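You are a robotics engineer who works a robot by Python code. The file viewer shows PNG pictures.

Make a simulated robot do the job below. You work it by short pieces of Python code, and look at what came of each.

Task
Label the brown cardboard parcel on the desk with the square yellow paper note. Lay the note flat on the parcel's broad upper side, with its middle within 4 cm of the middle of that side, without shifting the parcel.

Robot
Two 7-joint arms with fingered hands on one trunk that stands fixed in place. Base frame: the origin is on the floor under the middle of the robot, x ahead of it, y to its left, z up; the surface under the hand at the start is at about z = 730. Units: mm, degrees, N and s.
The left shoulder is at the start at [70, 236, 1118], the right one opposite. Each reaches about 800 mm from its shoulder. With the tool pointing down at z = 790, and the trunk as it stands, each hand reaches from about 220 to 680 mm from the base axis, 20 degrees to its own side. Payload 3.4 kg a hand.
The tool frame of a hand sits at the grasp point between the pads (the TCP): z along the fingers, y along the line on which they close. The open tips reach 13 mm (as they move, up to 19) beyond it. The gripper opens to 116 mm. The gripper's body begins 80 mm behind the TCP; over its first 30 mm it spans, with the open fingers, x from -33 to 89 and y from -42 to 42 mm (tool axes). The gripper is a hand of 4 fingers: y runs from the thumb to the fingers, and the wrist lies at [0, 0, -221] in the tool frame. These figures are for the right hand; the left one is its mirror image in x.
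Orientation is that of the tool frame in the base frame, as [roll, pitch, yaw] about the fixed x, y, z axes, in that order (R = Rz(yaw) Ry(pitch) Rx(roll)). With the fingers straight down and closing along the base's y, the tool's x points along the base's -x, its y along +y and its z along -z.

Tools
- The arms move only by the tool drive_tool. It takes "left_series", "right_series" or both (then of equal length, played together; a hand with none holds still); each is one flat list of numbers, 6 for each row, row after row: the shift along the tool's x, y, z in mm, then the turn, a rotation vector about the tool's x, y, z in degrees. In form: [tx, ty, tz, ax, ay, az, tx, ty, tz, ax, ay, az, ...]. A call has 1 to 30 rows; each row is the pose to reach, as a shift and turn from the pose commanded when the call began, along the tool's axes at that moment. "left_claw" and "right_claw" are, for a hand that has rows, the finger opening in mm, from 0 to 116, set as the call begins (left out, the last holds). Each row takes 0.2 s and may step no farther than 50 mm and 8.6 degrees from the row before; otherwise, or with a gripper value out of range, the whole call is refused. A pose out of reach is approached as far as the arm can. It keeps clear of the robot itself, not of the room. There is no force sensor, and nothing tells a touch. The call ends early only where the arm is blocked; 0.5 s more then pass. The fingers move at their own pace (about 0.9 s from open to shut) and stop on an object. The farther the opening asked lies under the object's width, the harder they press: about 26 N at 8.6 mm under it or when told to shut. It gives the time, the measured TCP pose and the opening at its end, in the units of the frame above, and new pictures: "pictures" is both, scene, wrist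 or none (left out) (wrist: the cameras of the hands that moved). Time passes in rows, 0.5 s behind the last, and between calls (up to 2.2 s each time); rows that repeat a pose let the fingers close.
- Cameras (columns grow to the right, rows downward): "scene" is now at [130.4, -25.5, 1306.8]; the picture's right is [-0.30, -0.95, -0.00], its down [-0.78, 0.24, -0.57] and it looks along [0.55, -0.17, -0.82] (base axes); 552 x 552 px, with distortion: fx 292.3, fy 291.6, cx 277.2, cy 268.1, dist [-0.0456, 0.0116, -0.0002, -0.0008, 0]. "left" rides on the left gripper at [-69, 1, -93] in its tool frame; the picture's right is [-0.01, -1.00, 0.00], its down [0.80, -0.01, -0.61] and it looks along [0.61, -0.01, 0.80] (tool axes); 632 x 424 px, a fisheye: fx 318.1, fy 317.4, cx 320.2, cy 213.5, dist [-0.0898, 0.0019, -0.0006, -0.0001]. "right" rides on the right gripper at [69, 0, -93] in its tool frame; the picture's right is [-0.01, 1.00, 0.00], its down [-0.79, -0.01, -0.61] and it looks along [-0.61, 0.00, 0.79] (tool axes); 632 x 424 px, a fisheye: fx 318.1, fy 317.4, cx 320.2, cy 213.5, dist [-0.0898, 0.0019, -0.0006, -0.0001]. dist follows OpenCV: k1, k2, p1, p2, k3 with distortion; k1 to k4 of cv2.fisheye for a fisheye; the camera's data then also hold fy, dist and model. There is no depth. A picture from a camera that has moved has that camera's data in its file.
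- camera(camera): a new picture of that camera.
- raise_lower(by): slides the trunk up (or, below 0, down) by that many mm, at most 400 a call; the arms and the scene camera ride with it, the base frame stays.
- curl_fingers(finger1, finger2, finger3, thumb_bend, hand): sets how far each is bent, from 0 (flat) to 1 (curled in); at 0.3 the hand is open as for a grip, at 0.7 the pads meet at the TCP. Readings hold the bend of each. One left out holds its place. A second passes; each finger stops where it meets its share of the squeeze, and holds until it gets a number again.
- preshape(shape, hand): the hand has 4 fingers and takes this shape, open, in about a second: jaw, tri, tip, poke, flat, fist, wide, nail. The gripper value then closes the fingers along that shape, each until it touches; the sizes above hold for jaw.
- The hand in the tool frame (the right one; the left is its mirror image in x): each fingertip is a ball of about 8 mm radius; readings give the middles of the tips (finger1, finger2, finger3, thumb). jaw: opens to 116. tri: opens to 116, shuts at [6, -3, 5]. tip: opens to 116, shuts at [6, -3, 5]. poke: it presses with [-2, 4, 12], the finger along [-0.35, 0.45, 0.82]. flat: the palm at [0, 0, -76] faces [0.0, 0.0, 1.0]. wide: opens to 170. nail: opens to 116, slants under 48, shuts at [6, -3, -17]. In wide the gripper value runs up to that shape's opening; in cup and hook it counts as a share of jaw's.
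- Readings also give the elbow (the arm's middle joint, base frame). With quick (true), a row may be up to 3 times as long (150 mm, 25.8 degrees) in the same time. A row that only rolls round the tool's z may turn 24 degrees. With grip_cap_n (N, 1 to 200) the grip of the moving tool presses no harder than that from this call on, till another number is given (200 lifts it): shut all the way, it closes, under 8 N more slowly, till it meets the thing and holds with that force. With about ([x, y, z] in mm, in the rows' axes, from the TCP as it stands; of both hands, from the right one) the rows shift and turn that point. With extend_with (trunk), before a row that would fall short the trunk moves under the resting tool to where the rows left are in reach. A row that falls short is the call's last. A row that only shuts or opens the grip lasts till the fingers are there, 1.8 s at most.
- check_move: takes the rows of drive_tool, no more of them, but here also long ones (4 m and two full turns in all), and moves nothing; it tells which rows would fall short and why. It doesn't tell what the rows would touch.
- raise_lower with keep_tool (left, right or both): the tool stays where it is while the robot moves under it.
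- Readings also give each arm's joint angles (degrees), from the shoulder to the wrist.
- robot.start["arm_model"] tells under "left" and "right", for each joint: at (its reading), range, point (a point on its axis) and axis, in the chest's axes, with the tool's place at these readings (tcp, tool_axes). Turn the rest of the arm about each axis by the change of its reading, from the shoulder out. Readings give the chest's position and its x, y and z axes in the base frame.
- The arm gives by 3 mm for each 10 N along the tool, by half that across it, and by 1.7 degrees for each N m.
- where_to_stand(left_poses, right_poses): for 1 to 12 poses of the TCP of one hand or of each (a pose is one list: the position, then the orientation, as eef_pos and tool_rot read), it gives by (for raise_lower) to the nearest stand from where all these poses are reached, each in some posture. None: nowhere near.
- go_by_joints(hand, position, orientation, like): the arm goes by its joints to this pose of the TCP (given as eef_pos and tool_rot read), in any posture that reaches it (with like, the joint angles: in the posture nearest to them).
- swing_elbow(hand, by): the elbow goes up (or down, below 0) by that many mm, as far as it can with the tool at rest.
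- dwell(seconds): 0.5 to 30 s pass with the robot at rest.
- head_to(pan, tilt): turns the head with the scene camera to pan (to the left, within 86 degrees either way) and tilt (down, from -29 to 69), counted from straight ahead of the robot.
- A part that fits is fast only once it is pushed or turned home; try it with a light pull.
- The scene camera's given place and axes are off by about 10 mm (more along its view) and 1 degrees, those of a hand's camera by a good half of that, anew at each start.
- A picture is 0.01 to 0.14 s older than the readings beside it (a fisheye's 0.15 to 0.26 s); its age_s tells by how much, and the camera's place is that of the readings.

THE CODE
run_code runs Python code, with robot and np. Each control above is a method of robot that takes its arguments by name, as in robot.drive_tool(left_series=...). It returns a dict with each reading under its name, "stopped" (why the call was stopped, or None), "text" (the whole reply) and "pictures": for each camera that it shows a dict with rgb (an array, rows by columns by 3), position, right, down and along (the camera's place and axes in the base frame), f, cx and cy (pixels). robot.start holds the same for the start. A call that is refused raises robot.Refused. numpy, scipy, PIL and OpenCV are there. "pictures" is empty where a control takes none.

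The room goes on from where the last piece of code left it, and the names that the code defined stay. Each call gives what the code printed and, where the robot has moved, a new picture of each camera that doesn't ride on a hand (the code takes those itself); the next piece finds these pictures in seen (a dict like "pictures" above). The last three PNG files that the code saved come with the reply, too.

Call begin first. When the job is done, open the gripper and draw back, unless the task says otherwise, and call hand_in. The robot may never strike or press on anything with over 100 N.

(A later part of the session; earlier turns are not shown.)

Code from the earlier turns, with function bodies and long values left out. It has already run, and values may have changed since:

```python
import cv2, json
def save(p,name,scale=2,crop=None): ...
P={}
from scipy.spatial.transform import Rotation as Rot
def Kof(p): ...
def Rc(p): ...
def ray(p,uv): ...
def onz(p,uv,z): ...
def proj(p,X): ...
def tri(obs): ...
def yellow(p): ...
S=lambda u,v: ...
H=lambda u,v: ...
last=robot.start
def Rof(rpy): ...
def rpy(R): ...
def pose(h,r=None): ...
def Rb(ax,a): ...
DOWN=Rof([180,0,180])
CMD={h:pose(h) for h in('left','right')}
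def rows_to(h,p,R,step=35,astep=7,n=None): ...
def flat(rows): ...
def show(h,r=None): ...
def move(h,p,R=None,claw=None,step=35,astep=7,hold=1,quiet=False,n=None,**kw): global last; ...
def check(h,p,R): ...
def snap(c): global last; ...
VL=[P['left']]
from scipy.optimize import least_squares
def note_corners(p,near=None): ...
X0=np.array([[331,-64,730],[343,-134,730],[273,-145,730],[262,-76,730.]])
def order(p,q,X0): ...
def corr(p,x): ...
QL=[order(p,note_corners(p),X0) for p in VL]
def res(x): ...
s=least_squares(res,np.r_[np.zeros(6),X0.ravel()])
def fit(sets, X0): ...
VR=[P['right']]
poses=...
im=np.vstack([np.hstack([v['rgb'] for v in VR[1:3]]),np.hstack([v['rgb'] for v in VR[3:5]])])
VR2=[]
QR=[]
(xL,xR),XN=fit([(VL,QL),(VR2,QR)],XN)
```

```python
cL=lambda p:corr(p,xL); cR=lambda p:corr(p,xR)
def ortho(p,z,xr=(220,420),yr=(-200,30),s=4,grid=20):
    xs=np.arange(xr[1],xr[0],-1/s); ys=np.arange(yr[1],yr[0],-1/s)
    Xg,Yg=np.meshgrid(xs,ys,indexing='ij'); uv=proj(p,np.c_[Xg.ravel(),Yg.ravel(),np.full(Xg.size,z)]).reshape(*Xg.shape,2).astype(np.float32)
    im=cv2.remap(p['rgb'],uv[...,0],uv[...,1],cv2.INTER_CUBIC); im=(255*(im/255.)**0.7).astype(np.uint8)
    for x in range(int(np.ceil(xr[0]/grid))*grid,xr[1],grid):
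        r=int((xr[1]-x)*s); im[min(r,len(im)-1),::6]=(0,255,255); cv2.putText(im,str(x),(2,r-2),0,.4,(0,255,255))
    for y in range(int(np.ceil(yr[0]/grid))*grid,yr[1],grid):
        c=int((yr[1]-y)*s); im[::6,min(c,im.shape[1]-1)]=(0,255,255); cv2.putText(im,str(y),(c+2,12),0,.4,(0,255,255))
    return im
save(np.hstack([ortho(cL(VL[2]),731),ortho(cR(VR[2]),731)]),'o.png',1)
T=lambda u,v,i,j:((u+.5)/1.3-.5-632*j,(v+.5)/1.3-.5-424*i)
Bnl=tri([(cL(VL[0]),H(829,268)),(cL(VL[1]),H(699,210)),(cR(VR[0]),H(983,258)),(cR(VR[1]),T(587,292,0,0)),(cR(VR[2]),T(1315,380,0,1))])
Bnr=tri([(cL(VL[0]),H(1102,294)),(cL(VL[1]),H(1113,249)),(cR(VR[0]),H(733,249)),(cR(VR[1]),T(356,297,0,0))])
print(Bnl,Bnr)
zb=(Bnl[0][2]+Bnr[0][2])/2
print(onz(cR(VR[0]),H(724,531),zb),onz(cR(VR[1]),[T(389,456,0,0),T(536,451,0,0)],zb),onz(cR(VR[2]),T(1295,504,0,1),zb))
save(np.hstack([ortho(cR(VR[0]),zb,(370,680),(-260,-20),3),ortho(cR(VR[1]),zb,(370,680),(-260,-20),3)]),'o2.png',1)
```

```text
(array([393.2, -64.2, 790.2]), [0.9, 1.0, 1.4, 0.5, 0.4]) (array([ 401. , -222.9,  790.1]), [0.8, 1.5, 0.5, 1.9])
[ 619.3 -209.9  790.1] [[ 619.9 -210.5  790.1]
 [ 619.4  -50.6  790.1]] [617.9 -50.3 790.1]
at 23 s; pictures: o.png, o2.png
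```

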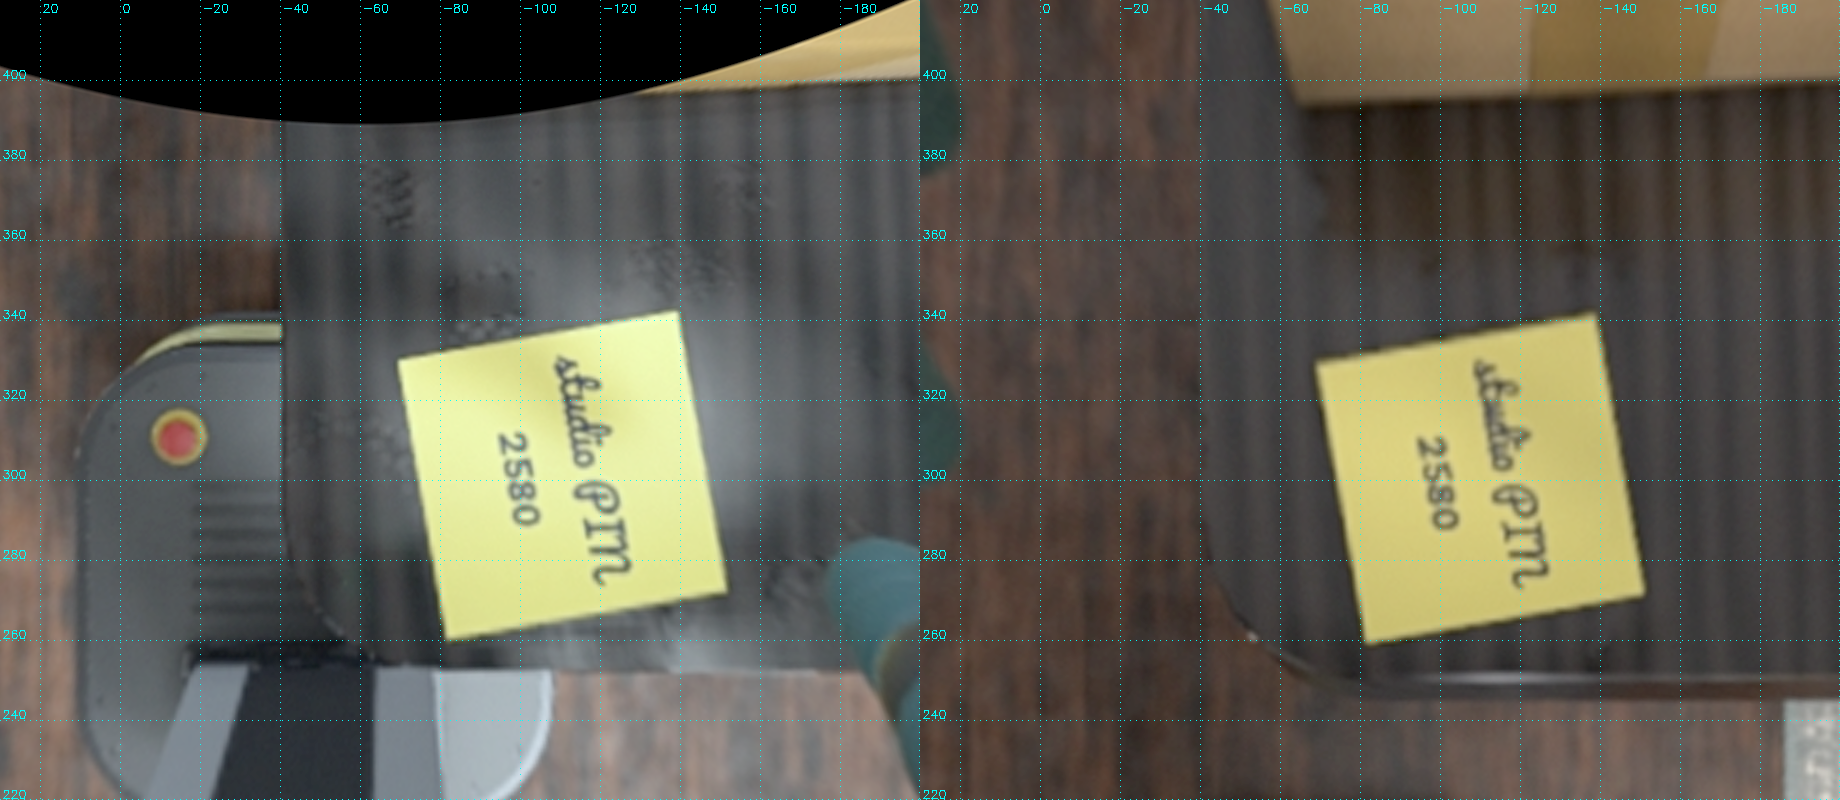

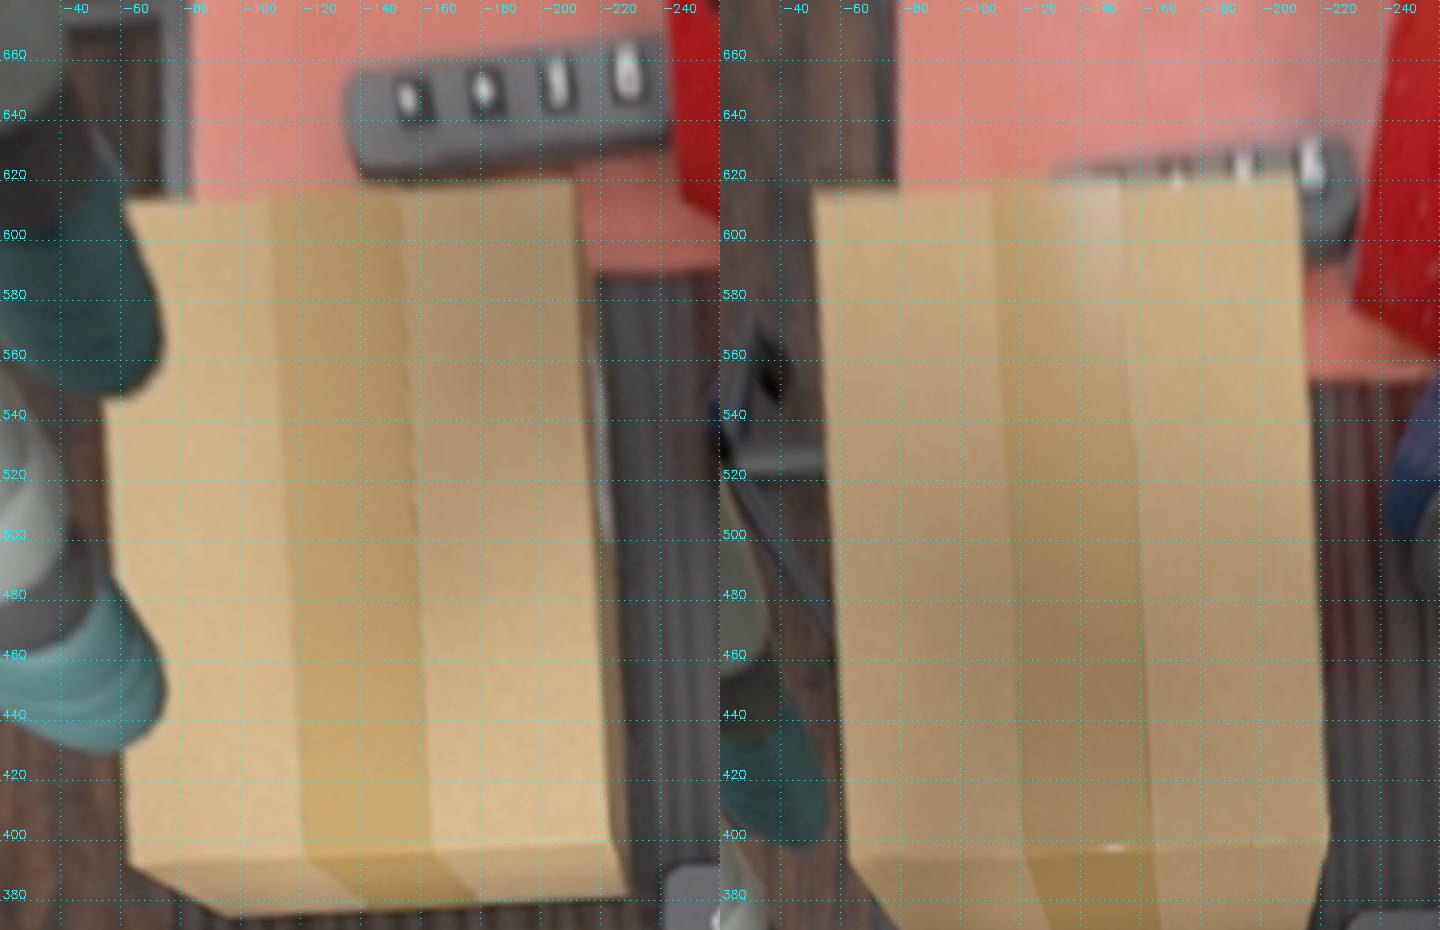

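```python
R10=Rb('z',10)@DOWN
print(check('right',[303,-126.5,744],R10)); print(check('right',[330,-62,744],DOWN))
move('right',[303,-126.5,810],R10,claw=4,hold=4)
print(last['right_fingertips'],last['right_bend'])
move('right',[303,-126.5,760],R10,step=15,hold=2)
def tips(h,r=None):
    r=r or last; p,R=pose(h,r); return p+np.array(r[h+'_fingertips'])@R.T
print(tips('right'))
pr=snap('right'); pl=snap('left'); save(pr,'r.png'); save(pl,'l.png')
```

```text
every row is in reach
right fingertips at the last pose, as now bent (base frame): [[273.0, -63.0, 740.0], [310.0, -57.0, 740.0], [333.0, -187.0, 741.0], [296.0, -193.0, 740.0]]
every row is in reach
right fingertips at the last pose, as now bent (base frame): [[311.0, 5.0, 740.0], [349.0, 5.0, 740.0], [349.0, -127.0, 740.0], [311.0, -127.0, 740.0]]
right pos [303.5, -124.3, 811.6] rot [-179.8, -0.2, -170.1] w 49.8 cmd [ 303.  -126.5  810. ] J [60.2, 49.0, -81.3, 135.7, 66.5, -94.1, -15.4] stopped None
[[19.6, 35.6, 4.6], [-19.9, 35.5, 4.5], [-18.7, -35.9, 4.5], [18.7, -30.7, 4.7]] [0.51, 0.51, 0.51, 0.55]
right pos [303.4, -125.5, 760.7] rot [-179.8, -0.2, -170.1] w 2.7 cmd [ 303.  -126.5  760. ] J [55.4, 48.4, -86.0, 131.3, 58.4, -88.8, -17.4] stopped None
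[[ 282.8 -119.6  755.3]
 [ 320.8 -112.8  755.2]
 [ 323.5 -132.   755.2]
 [ 286.6 -139.5  755.5]]
at 28 s; pictures: scene, r.png, l.png
```

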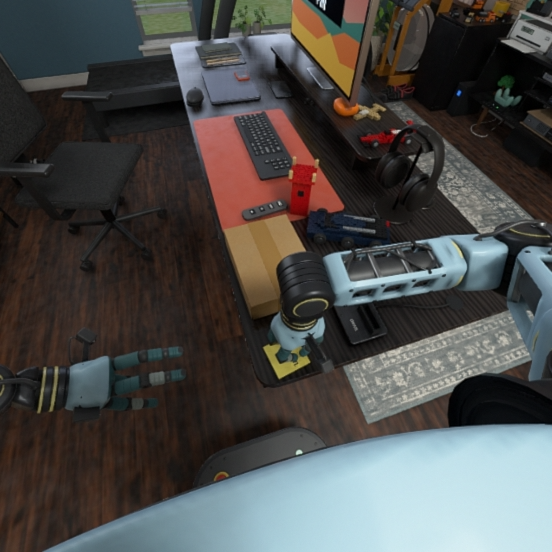

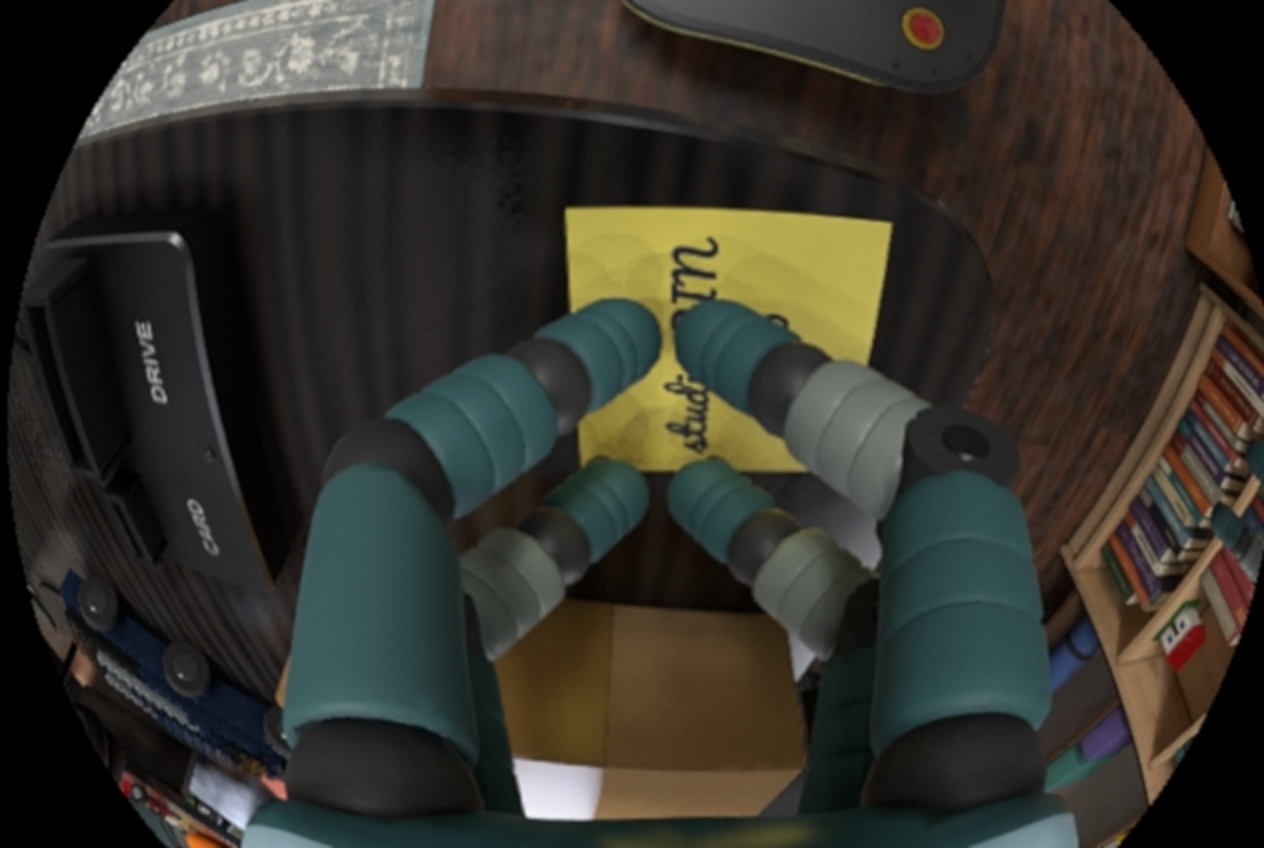

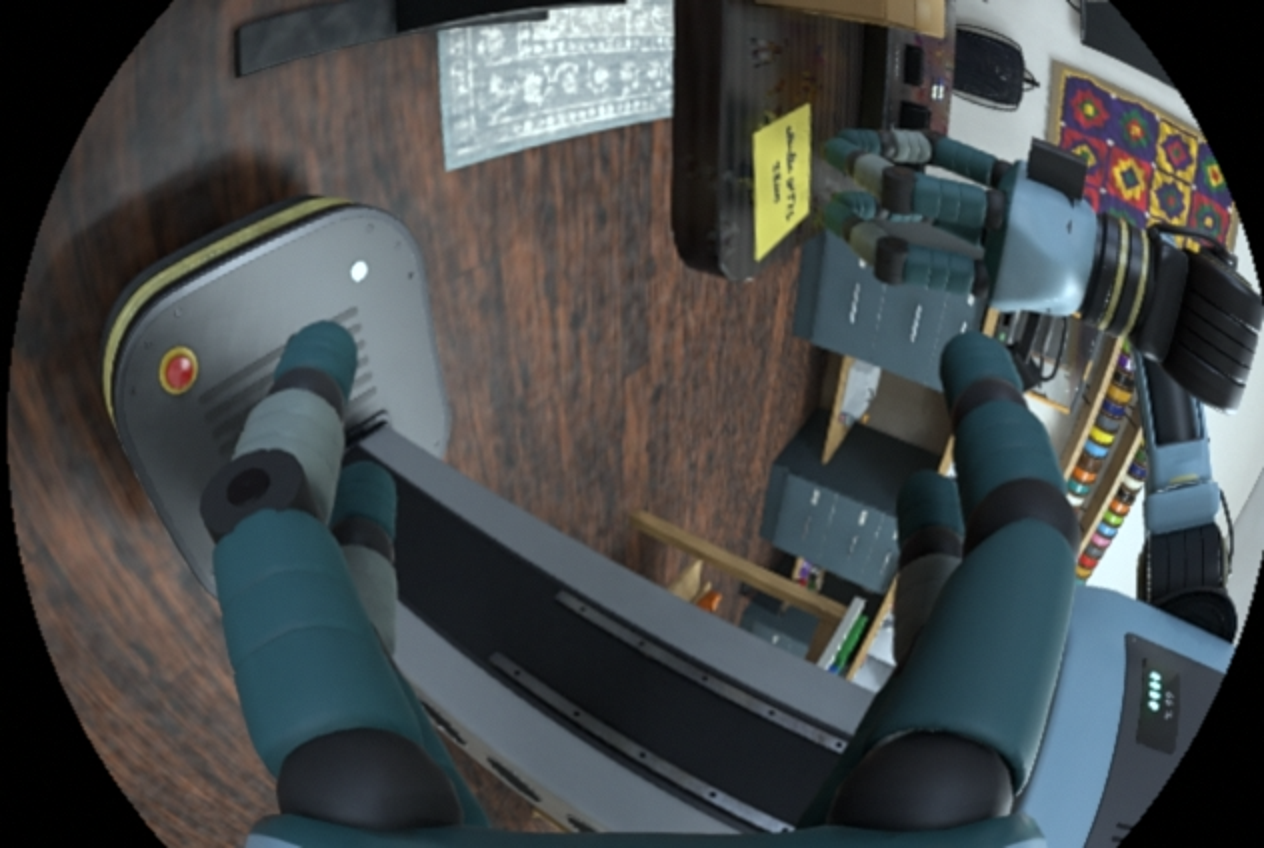

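```python
for z in [750,747,745.5,744,743,742]:
    move('right',[303,-127.5,z],R10,hold=2,quiet=True)
    print(z,last['right_eef_pos'],last['right_tool_rot'],last['right_width'],tips('right')[:,2],last['right_fingertips'][0],last['chest position'])
pr=snap('right'); pl=snap('left'); save(pr,'r.png'); save(pl,'l.png',5,(320,30,520,170))
```

```text
750 [303.7, -126.6, 750.8] [-179.8, -0.2, -170.1] 2.4 [745.4 745.3 745.3 745.6] [19.3, 9.4, 5.4] [2.3, 0.1, 1120.2]
747 [304.4, -126.0, 749.2] [-179.8, -0.2, -170.1] 2.4 [743.8 743.7 743.7 744. ] [19.3, 9.4, 5.4] [2.3, 0.2, 1120.2]
745.5 [302.9, -126.4, 746.8] [-179.8, -0.2, -170.1] 2.4 [741.4 741.3 741.3 741.6] [19.3, 9.4, 5.4] [2.3, 0.2, 1120.2]
744 [302.0, -126.1, 746.2] [-179.8, -0.2, -170.1] 2.4 [740.8 740.7 740.7 741. ] [19.3, 9.4, 5.4] [2.3, 0.2, 1120.2]
743 [302.9, -126.1, 743.5] [-179.8, -0.2, -170.1] 2.4 [738.1 738.  738.  738.3] [19.3, 9.4, 5.4] [2.1, 0.3, 1120.3]
742 [302.7, -126.2, 743.4] [-179.8, -0.1, -170.1] 2.4 [738.  737.9 737.9 738.2] [19.3, 9.4, 5.4] [2.0, 0.4, 1120.3]
at 32 s; pictures: scene, r.png, l.png
```

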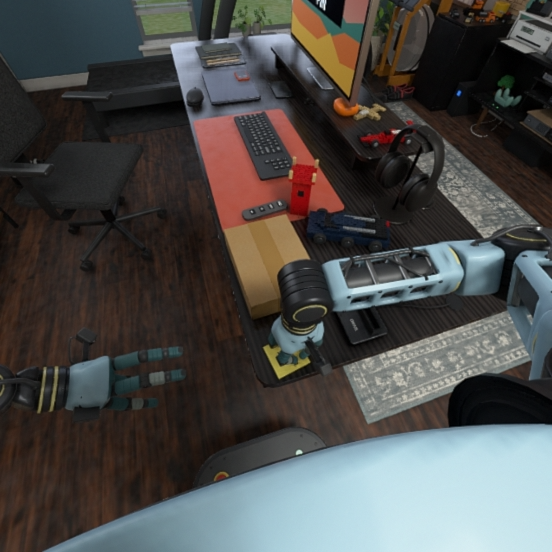

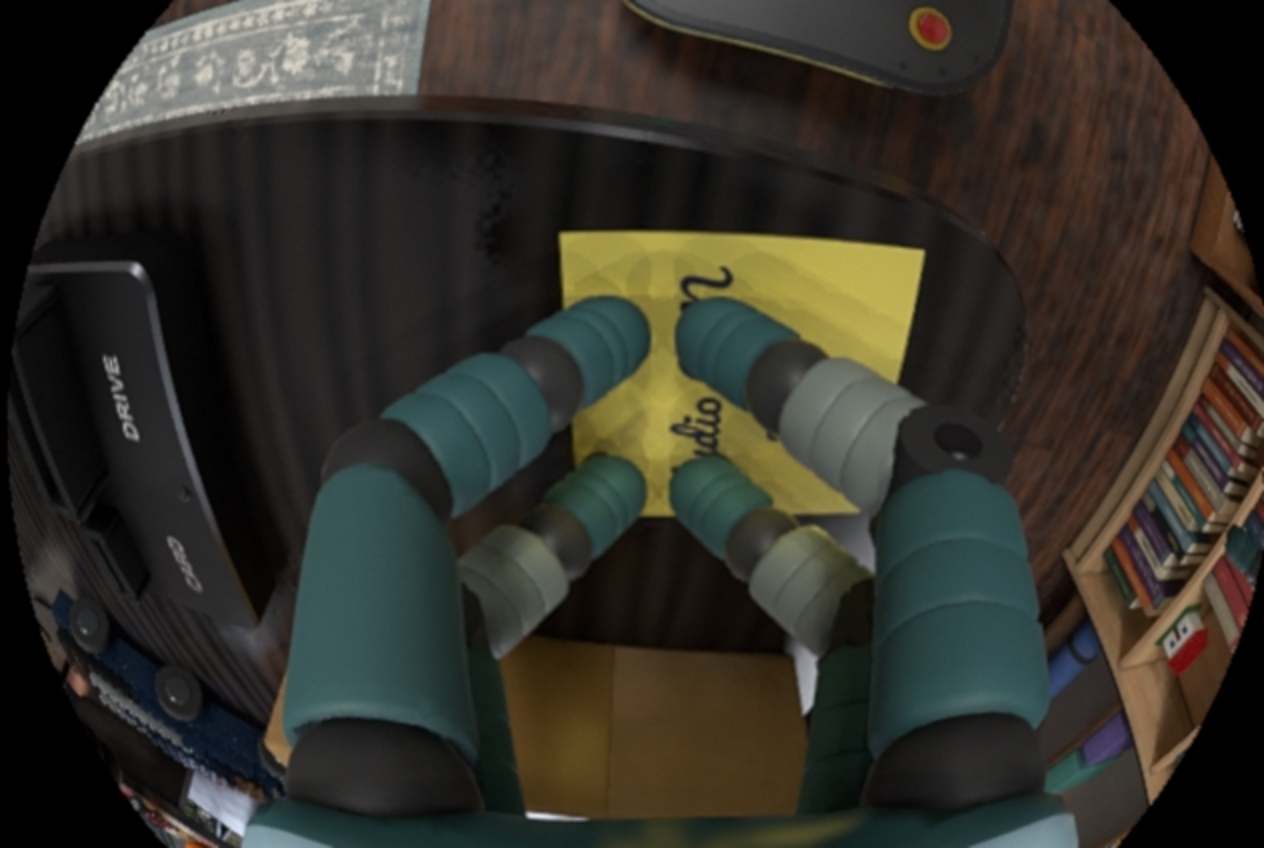

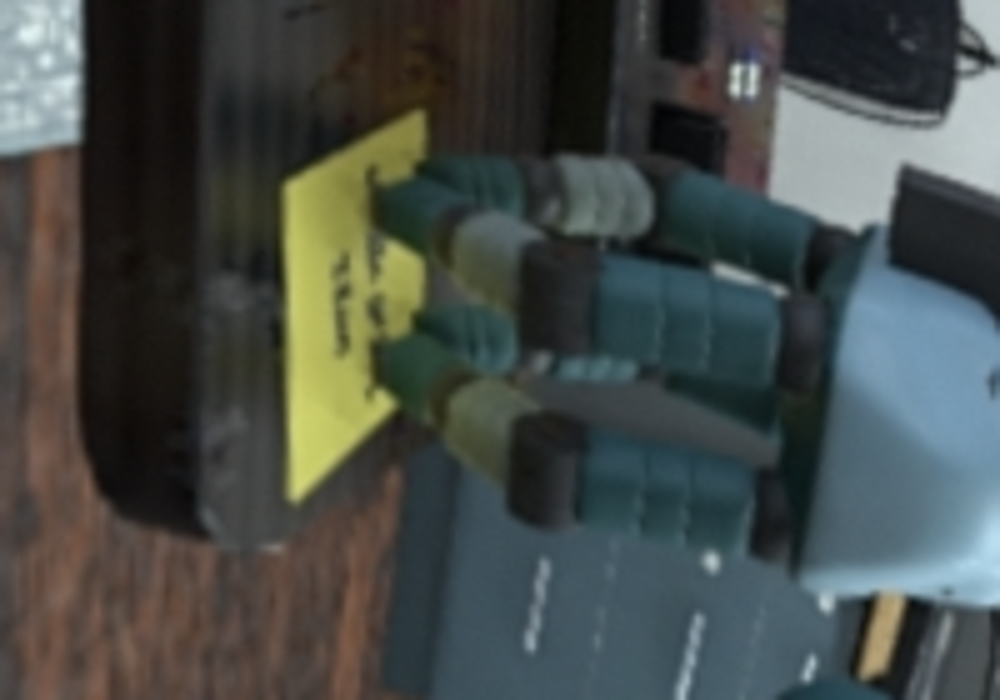

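```python
def rep(h): print(CMD[h][0],last[h+'_eef_pos'],last[h+'_tool_rot'],last[h+'_width'],tips(h)[:,2],last[h+'_fingertips'])
for z in [741,740]:
    move('right',[303,-127.5,z],R10,hold=2,quiet=True); rep('right')
move('right',[309,-113.5,740],Rb('z',8)@DOWN,step=4,hold=2,quiet=True); rep('right')
pr=snap('right'); pl=snap('left'); save(pr,'r.png'); save(ortho(cR(pr),730.5),'o.png',1)
```

```text
[ 303.  -127.5  741. ] [303.1, -124.8, 744.0] [-179.8, -0.2, -170.1] 3.4 [738.6 738.5 740.1 738.8] [[19.3, 9.4, 5.4], [-19.3, 9.5, 5.4], [-19.2, -10.5, 3.9], [18.9, -10.9, 5.3]]
[ 303.  -127.5  740. ] [303.2, -125.0, 743.8] [-179.9, -0.1, -170.2] 4.0 [739.7 739.8 738.2 738.6] [[18.9, 9.9, 4.1], [-18.9, 10.0, 3.9], [-19.2, -10.3, 5.6], [18.9, -10.9, 5.3]]
[ 309.  -113.5  740. ] [307.9, -113.3, 743.6] [-179.7, -0.2, -171.7] 4.8 [739.5 739.5 738.  738.4] [[18.9, 9.9, 4.1], [-18.8, 8.4, 4.0], [-19.2, -10.3, 5.6], [18.9, -10.9, 5.3]]
at 35 s; pictures: scene, r.png, o.png
```

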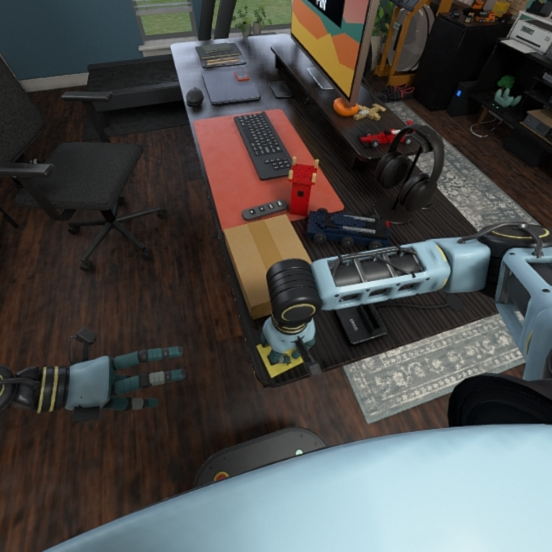

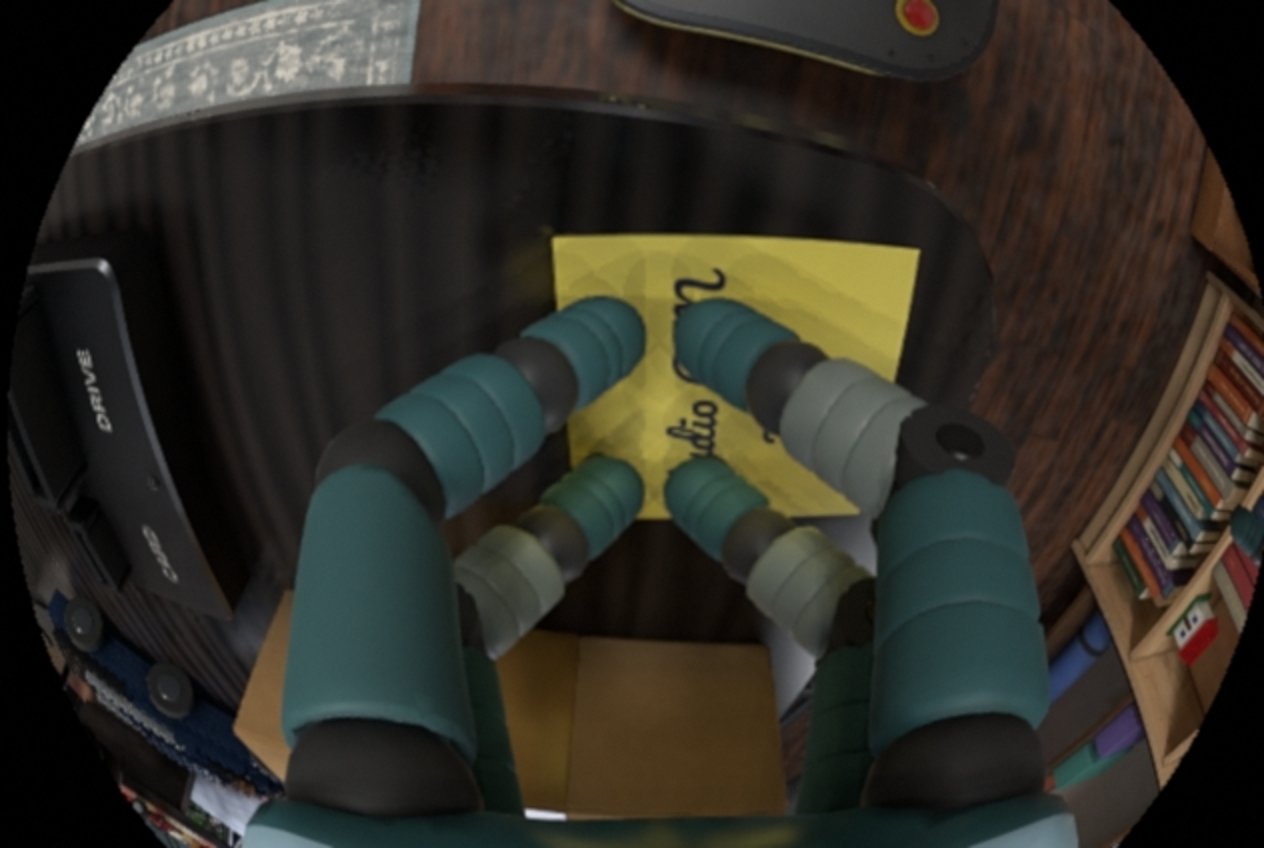

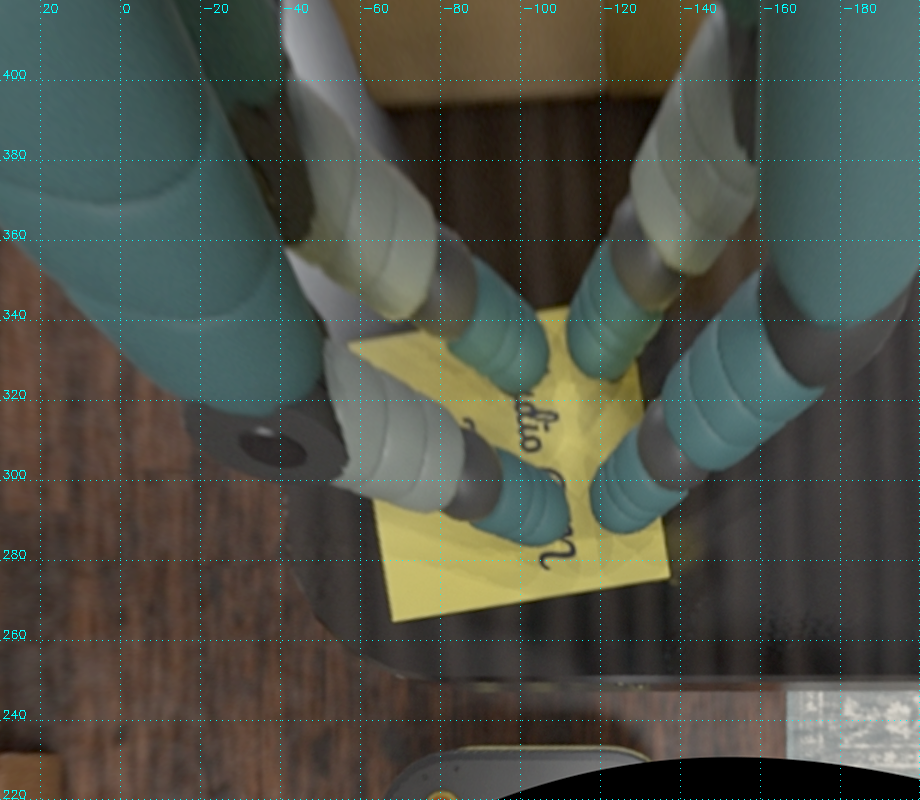

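```python
move('right',[330,-85,741],Rb('z',1)@DOWN,step=5,hold=1,quiet=True); rep('right')
move('right',[330,-63,741],Rb('z',0)@DOWN,step=5,hold=2,quiet=True); rep('right')
pr=snap('right'); pl=snap('left'); save(pl,'l.png'); save(np.hstack([ortho(cR(pr),730.5),ortho(cL(pl),730.5)]),'o.png',1)
```

```text
[330. -85. 741.] [330.8, -83.6, 744.9] [-179.9, -0.1, -179.1] 3.8 [739.6 739.7 739.3 739.7] [[19.2, 10.3, 5.3], [-18.9, 10.0, 5.1], [-19.2, -10.3, 5.6], [18.9, -10.9, 5.3]]
[330. -63. 741.] [329.5, -60.9, 743.8] [180.0, 0.0, 179.8] 5.3 [738.5 739.3 738.2 738.5] [[19.2, 10.3, 5.3], [-19.1, 11.5, 4.5], [-19.2, -10.3, 5.6], [18.9, -10.9, 5.3]]
at 39 s; pictures: scene, l.png, o.png
```

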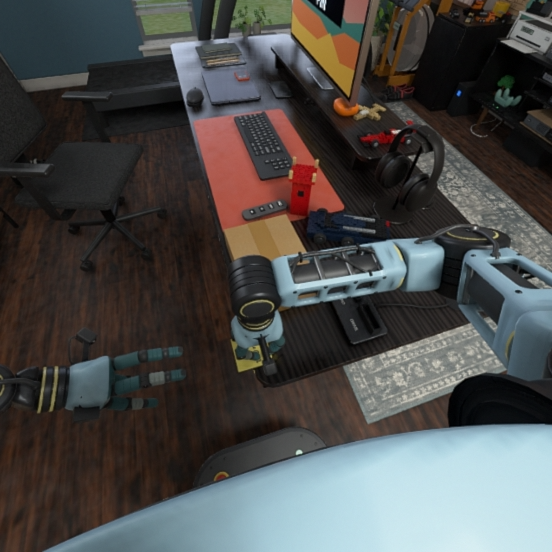

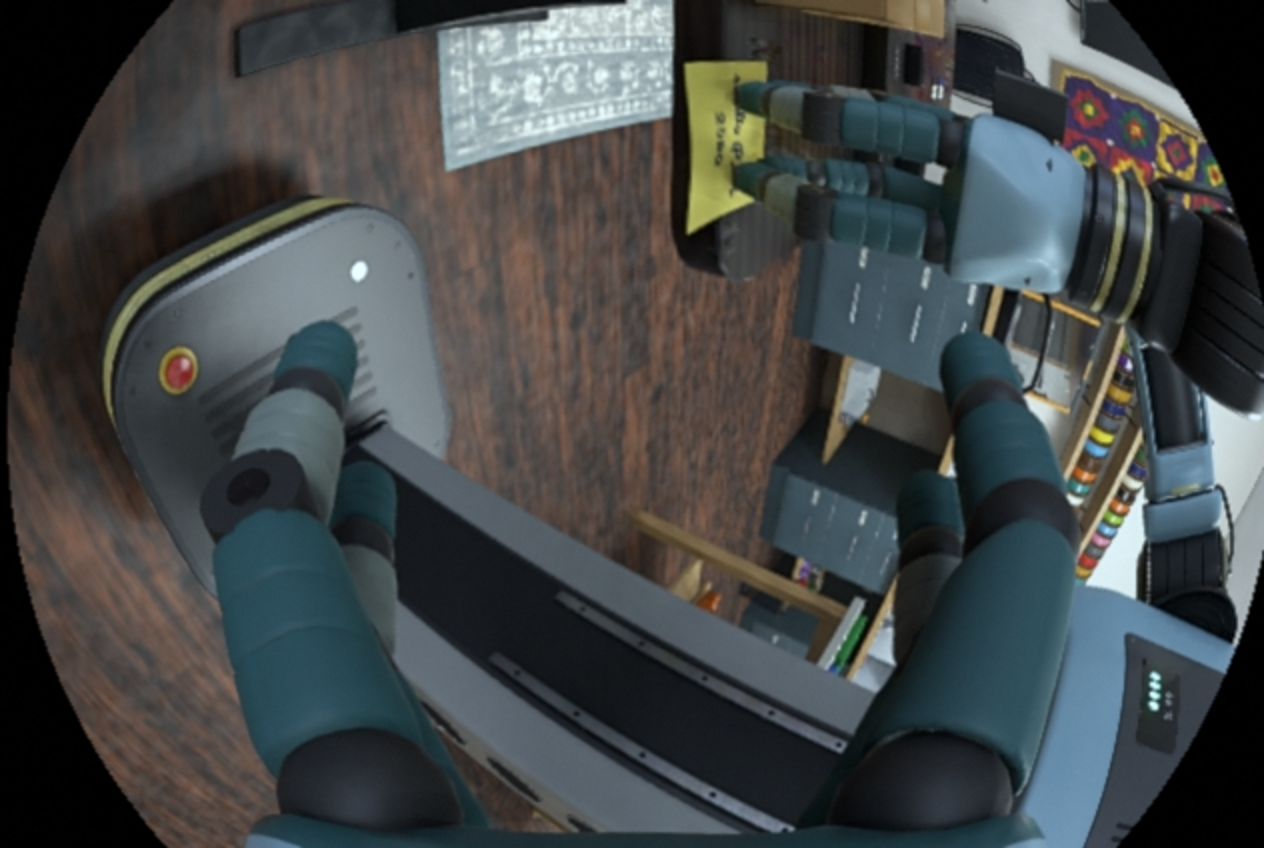

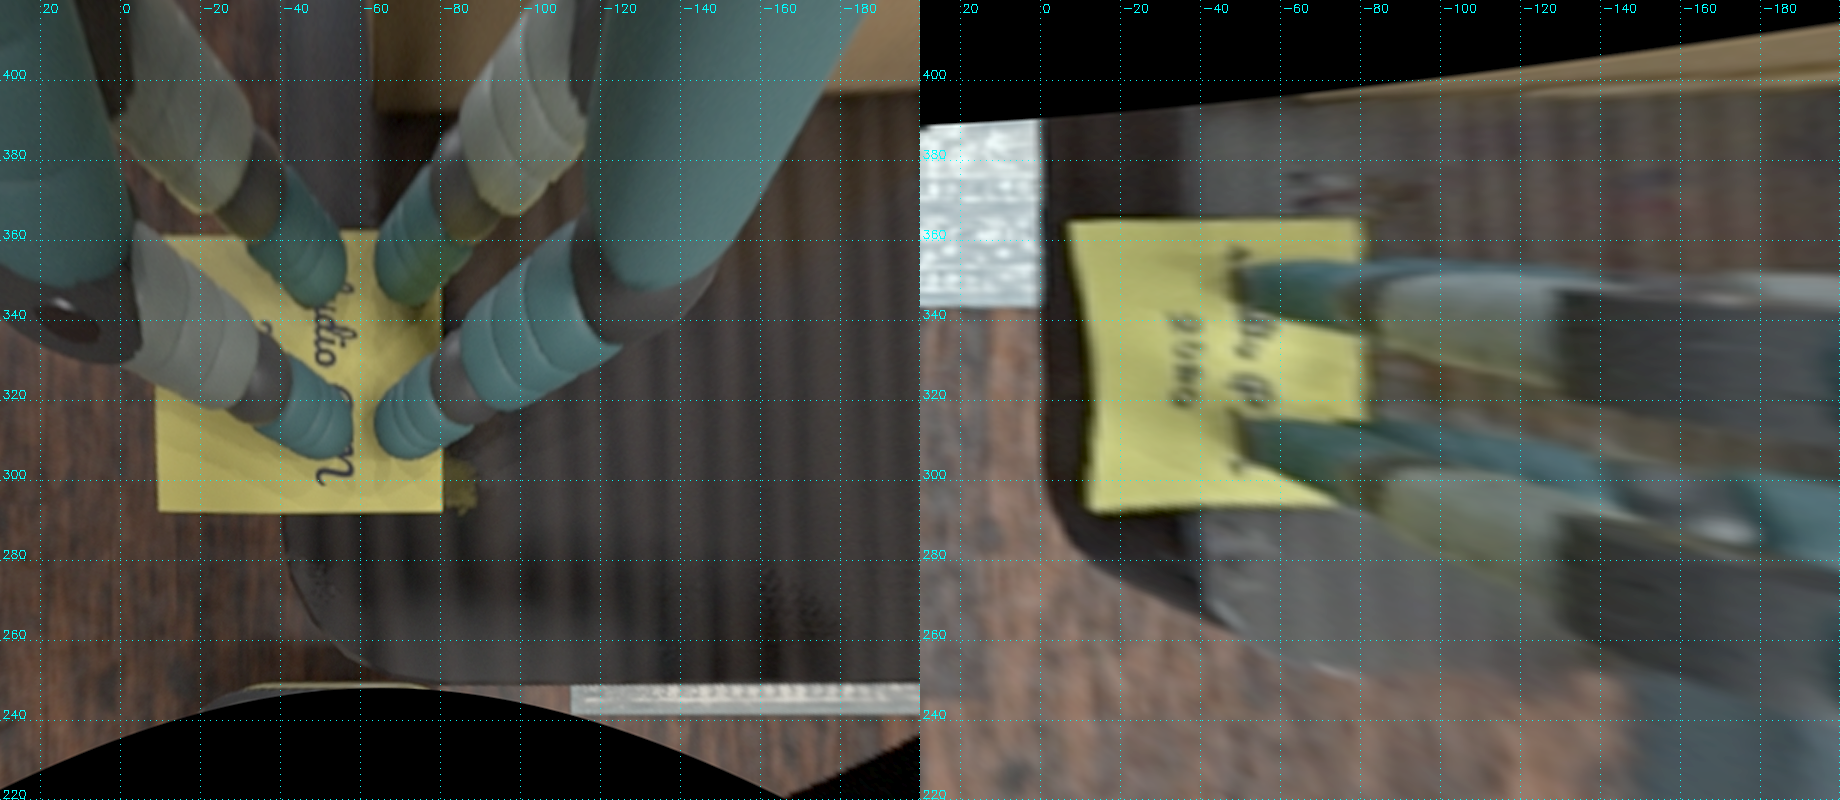

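```python
def intool(p,c,uv,xt):
    q=c(p); d=p['tR'].T@ray(q,uv); o=p['tR'].T@(q['position']-p['tp']); return o+d*(xt-o[0])/d[0]
for name,uv in dict(tip1=(712,333),dip1=(785,380),pip1=(958,455),tipT=(608,330),dipT=(545,375),pipT=(375,470)).items():
    print(name,intool(pr,cR,H(*uv),19))
for name,uv in dict(tip1=(985,348),dip1=(1000,390),pip1=(1060,485)).items():
    print('open',name,intool(VR[0],cR,H(*uv),19))
RG=Rb('x',-82)@DOWN
print(check('left',[328,50,735],RG))
print(robot.check_move(left_series=flat(rows_to('left',[328,50,735],RG)+rows_to('left',[328,-20,731],RG,n=1)))['text'])
print(check('right',[330,-68,746],Rb('x',22)@DOWN))
```

```text
tip1 [19.   9.4  9. ]
dip1 [19.  20.4 -6.8]
pip1 [ 19.   45.6 -26.7]
tipT [19.  -9.9  9.8]
dipT [ 19.  -19.7  -6. ]
pipT [ 19.  -41.9 -31. ]
open tip1 [19.  68.3  4.3]
open dip1 [ 19.   63.8 -11.4]
open pip1 [ 19.   63.4 -37.7]
every row is in reach
left fingertips at the last pose, as now bent (base frame): [[347.0, 55.0, 669.0], [309.0, 55.0, 669.0], [309.0, 37.0, 800.0], [347.0, 37.0, 800.0]]
every row is in reach
left fingertips at the last pose, as now bent (base frame): [[347.0, -15.0, 665.0], [309.0, -15.0, 665.0], [309.0, -33.0, 796.0], [347.0, -33.0, 796.0]]
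every row is in reach
right fingertips at the last pose, as now bent (base frame): [[311.0, -56.0, 746.0], [349.0, -55.0, 747.0], [349.0, -74.0, 739.0], [311.0, -74.0, 739.0]]
at 39 s; pictures: scene
```

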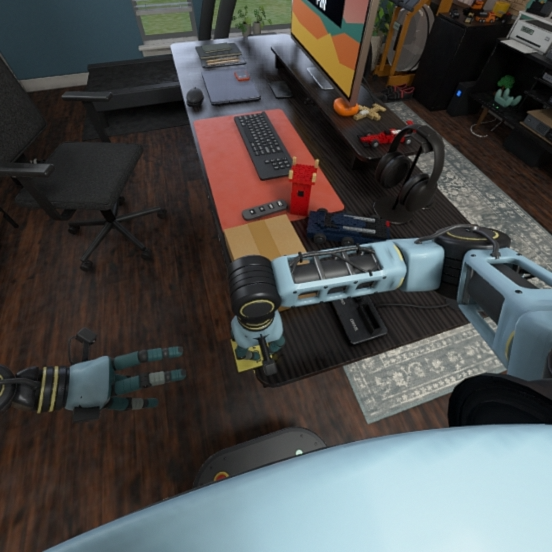

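```python
piv=np.array([0,-10.6,5.4])
for a in (11,22):
    R=Rb('x',a)@DOWN
    move('right',np.array([330,-73.6-2.5*a/22,735.8])-R@piv,R,astep=2.5,hold=1,quiet=True); rep('right')
print(tips('right'))
move('left',[328,60,740],RG,claw=26,step=20,astep=5,hold=3); print(tips('left'))
move('left',[328,15,731],RG,step=12,hold=3); print(tips('left'))
pr=snap('right'); pl=snap('left'); save(pl,'l.png'); save(pr,'r.png')
```

```text
[330.  -65.5 743.1] [330.0, -64.2, 745.8] [169.1, 0.0, -180.0] 3.5 [742.5 742.6 739.  739.4] [[19.2, 10.3, 5.3], [-19.3, 10.7, 5.3], [-18.8, -10.5, 4.9], [19.7, -8.4, 4.9]]
[330.  -68.3 744.8] [329.5, -67.5, 747.9] [158.5, 0.1, -179.9] 3.7 [746.7 746.9 739.5 739.3] [[19.2, 10.3, 5.3], [-19.3, 10.7, 5.3], [-18.8, -9.9, 5.2], [18.5, -9.5, 5.5]]
[[310.3 -56.  746.7]
 [348.8 -55.6 746.9]
 [348.3 -74.8 739.5]
 [311.  -74.4 739.3]]
left pos [327.8, 61.2, 741.6] rot [-97.7, 0.1, -179.7] w 25.5 cmd [328.  60. 740.] J [18.0, 53.8, -66.2, 94.6, -25.0, 47.7, -127.0] stopped None
[[347.   60.9 723.7]
 [308.6  60.6 722.8]
 [308.8  56.  758.6]
 [346.5  54.2 759.8]]
left pos [326.6, 15.8, 731.2] rot [-97.8, 0.1, -179.7] w 24.6 cmd [328.  15. 731.] J [19.1, 46.9, -68.2, 92.9, -28.3, 42.9, -125.2] stopped None
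[[346.5  13.4 709.3]
 [308.2  13.6 710. ]
 [308.    7.7 750.9]
 [345.5   7.8 751. ]]
at 46 s; pictures: scene, l.png, r.png
```

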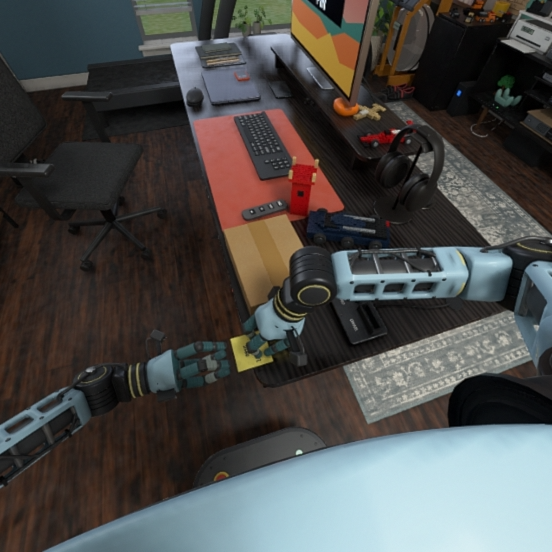

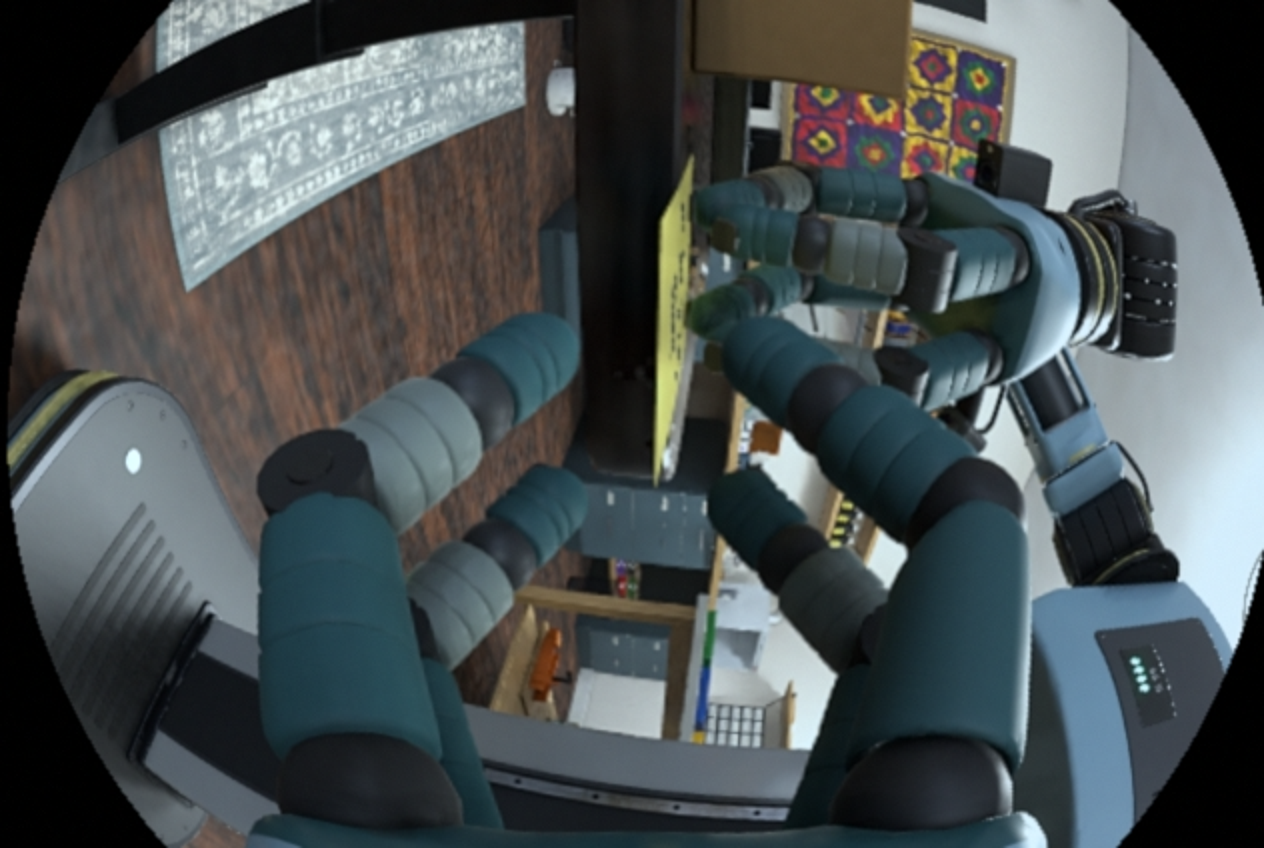

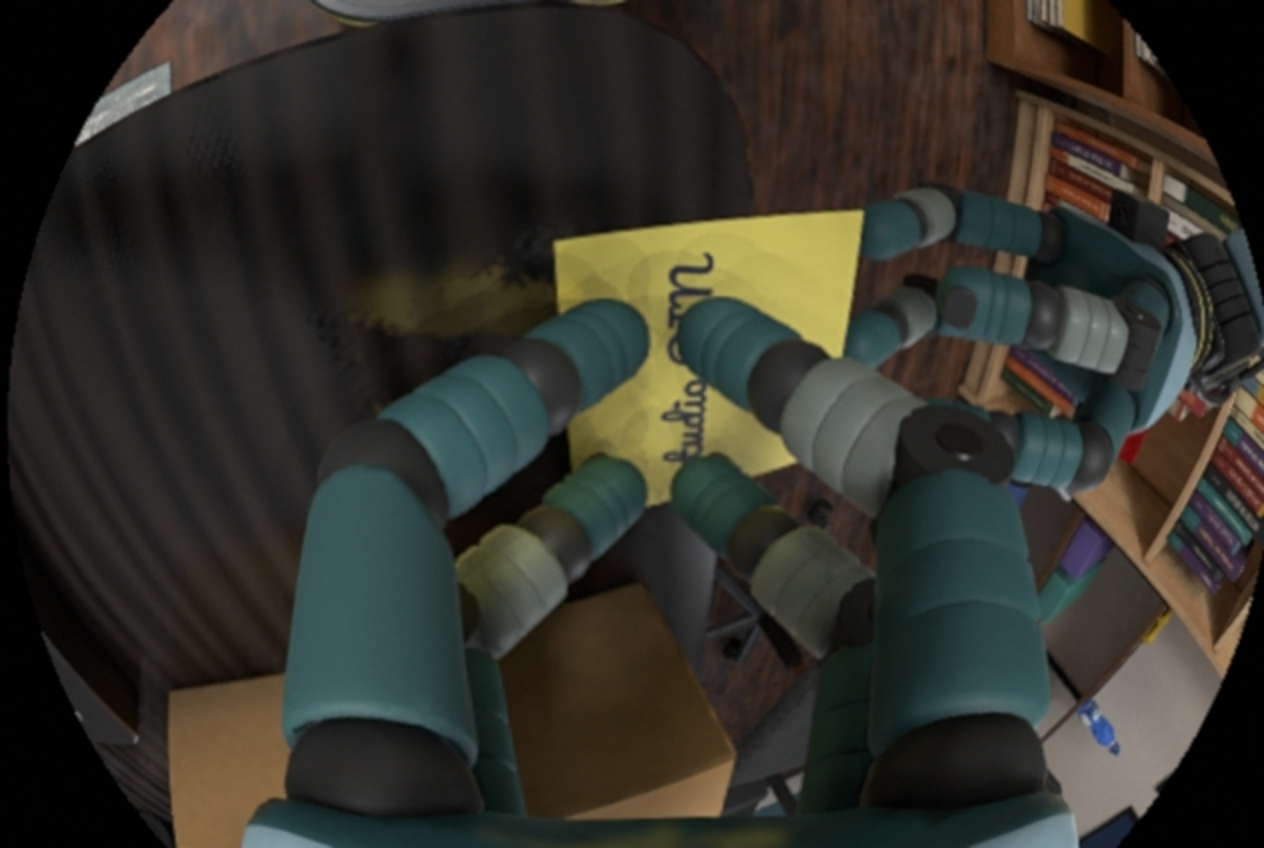

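```python
print(tri([(cL(pl),H(655,486)),(cR(pr),H(864,210))]), onz(cR(pr),[H(864,210),H(554,240)],730.5))
move('left',[328.5,-5,731],RG,claw=20,step=8,hold=2); print(tips('left'))
move('left',[328.5,-19,731],RG,step=5,hold=2); print(tips('left')); rep('right')
pr=snap('right'); pl=snap('left'); save(pl,'l.png'); save(pr,'r.png')
```

```text
(array([293.6, -10.4, 729.7]), [0.1, 0.1]) [[293.4 -11.2 730.5]
 [293.8 -80.7 730.5]]
left pos [328.2, -3.8, 731.2] rot [-97.8, 0.0, -179.7] w 20.3 cmd [328.5  -5.  731. ] J [19.9, 44.3, -69.2, 92.6, -29.7, 40.6, -123.9] stopped None
[[346.9  -6.4 713.5]
 [309.6  -6.  713.6]
 [309.5 -10.1 748.4]
 [347.6 -10.4 748.6]]
left pos [327.4, -19.1, 730.1] rot [-97.8, 0.1, -179.7] w 20.3 cmd [328.5 -19.  731. ] J [22.0, 43.0, -71.8, 92.9, -28.6, 38.3, -124.1] stopped None
[[346.1 -21.7 712.4]
 [308.8 -21.3 712.5]
 [308.7 -25.4 747.3]
 [346.8 -25.7 747.6]]
[330.  -68.3 744.8] [330.4, -67.6, 747.7] [158.4, 0.1, -180.0] 4.0 [746.5 746.7 739.3 739.6] [[19.2, 10.3, 5.3], [-19.3, 10.7, 5.3], [-18.8, -9.9, 5.2], [18.4, -9.9, 4.8]]
at 49 s; pictures: scene, l.png, r.png
```

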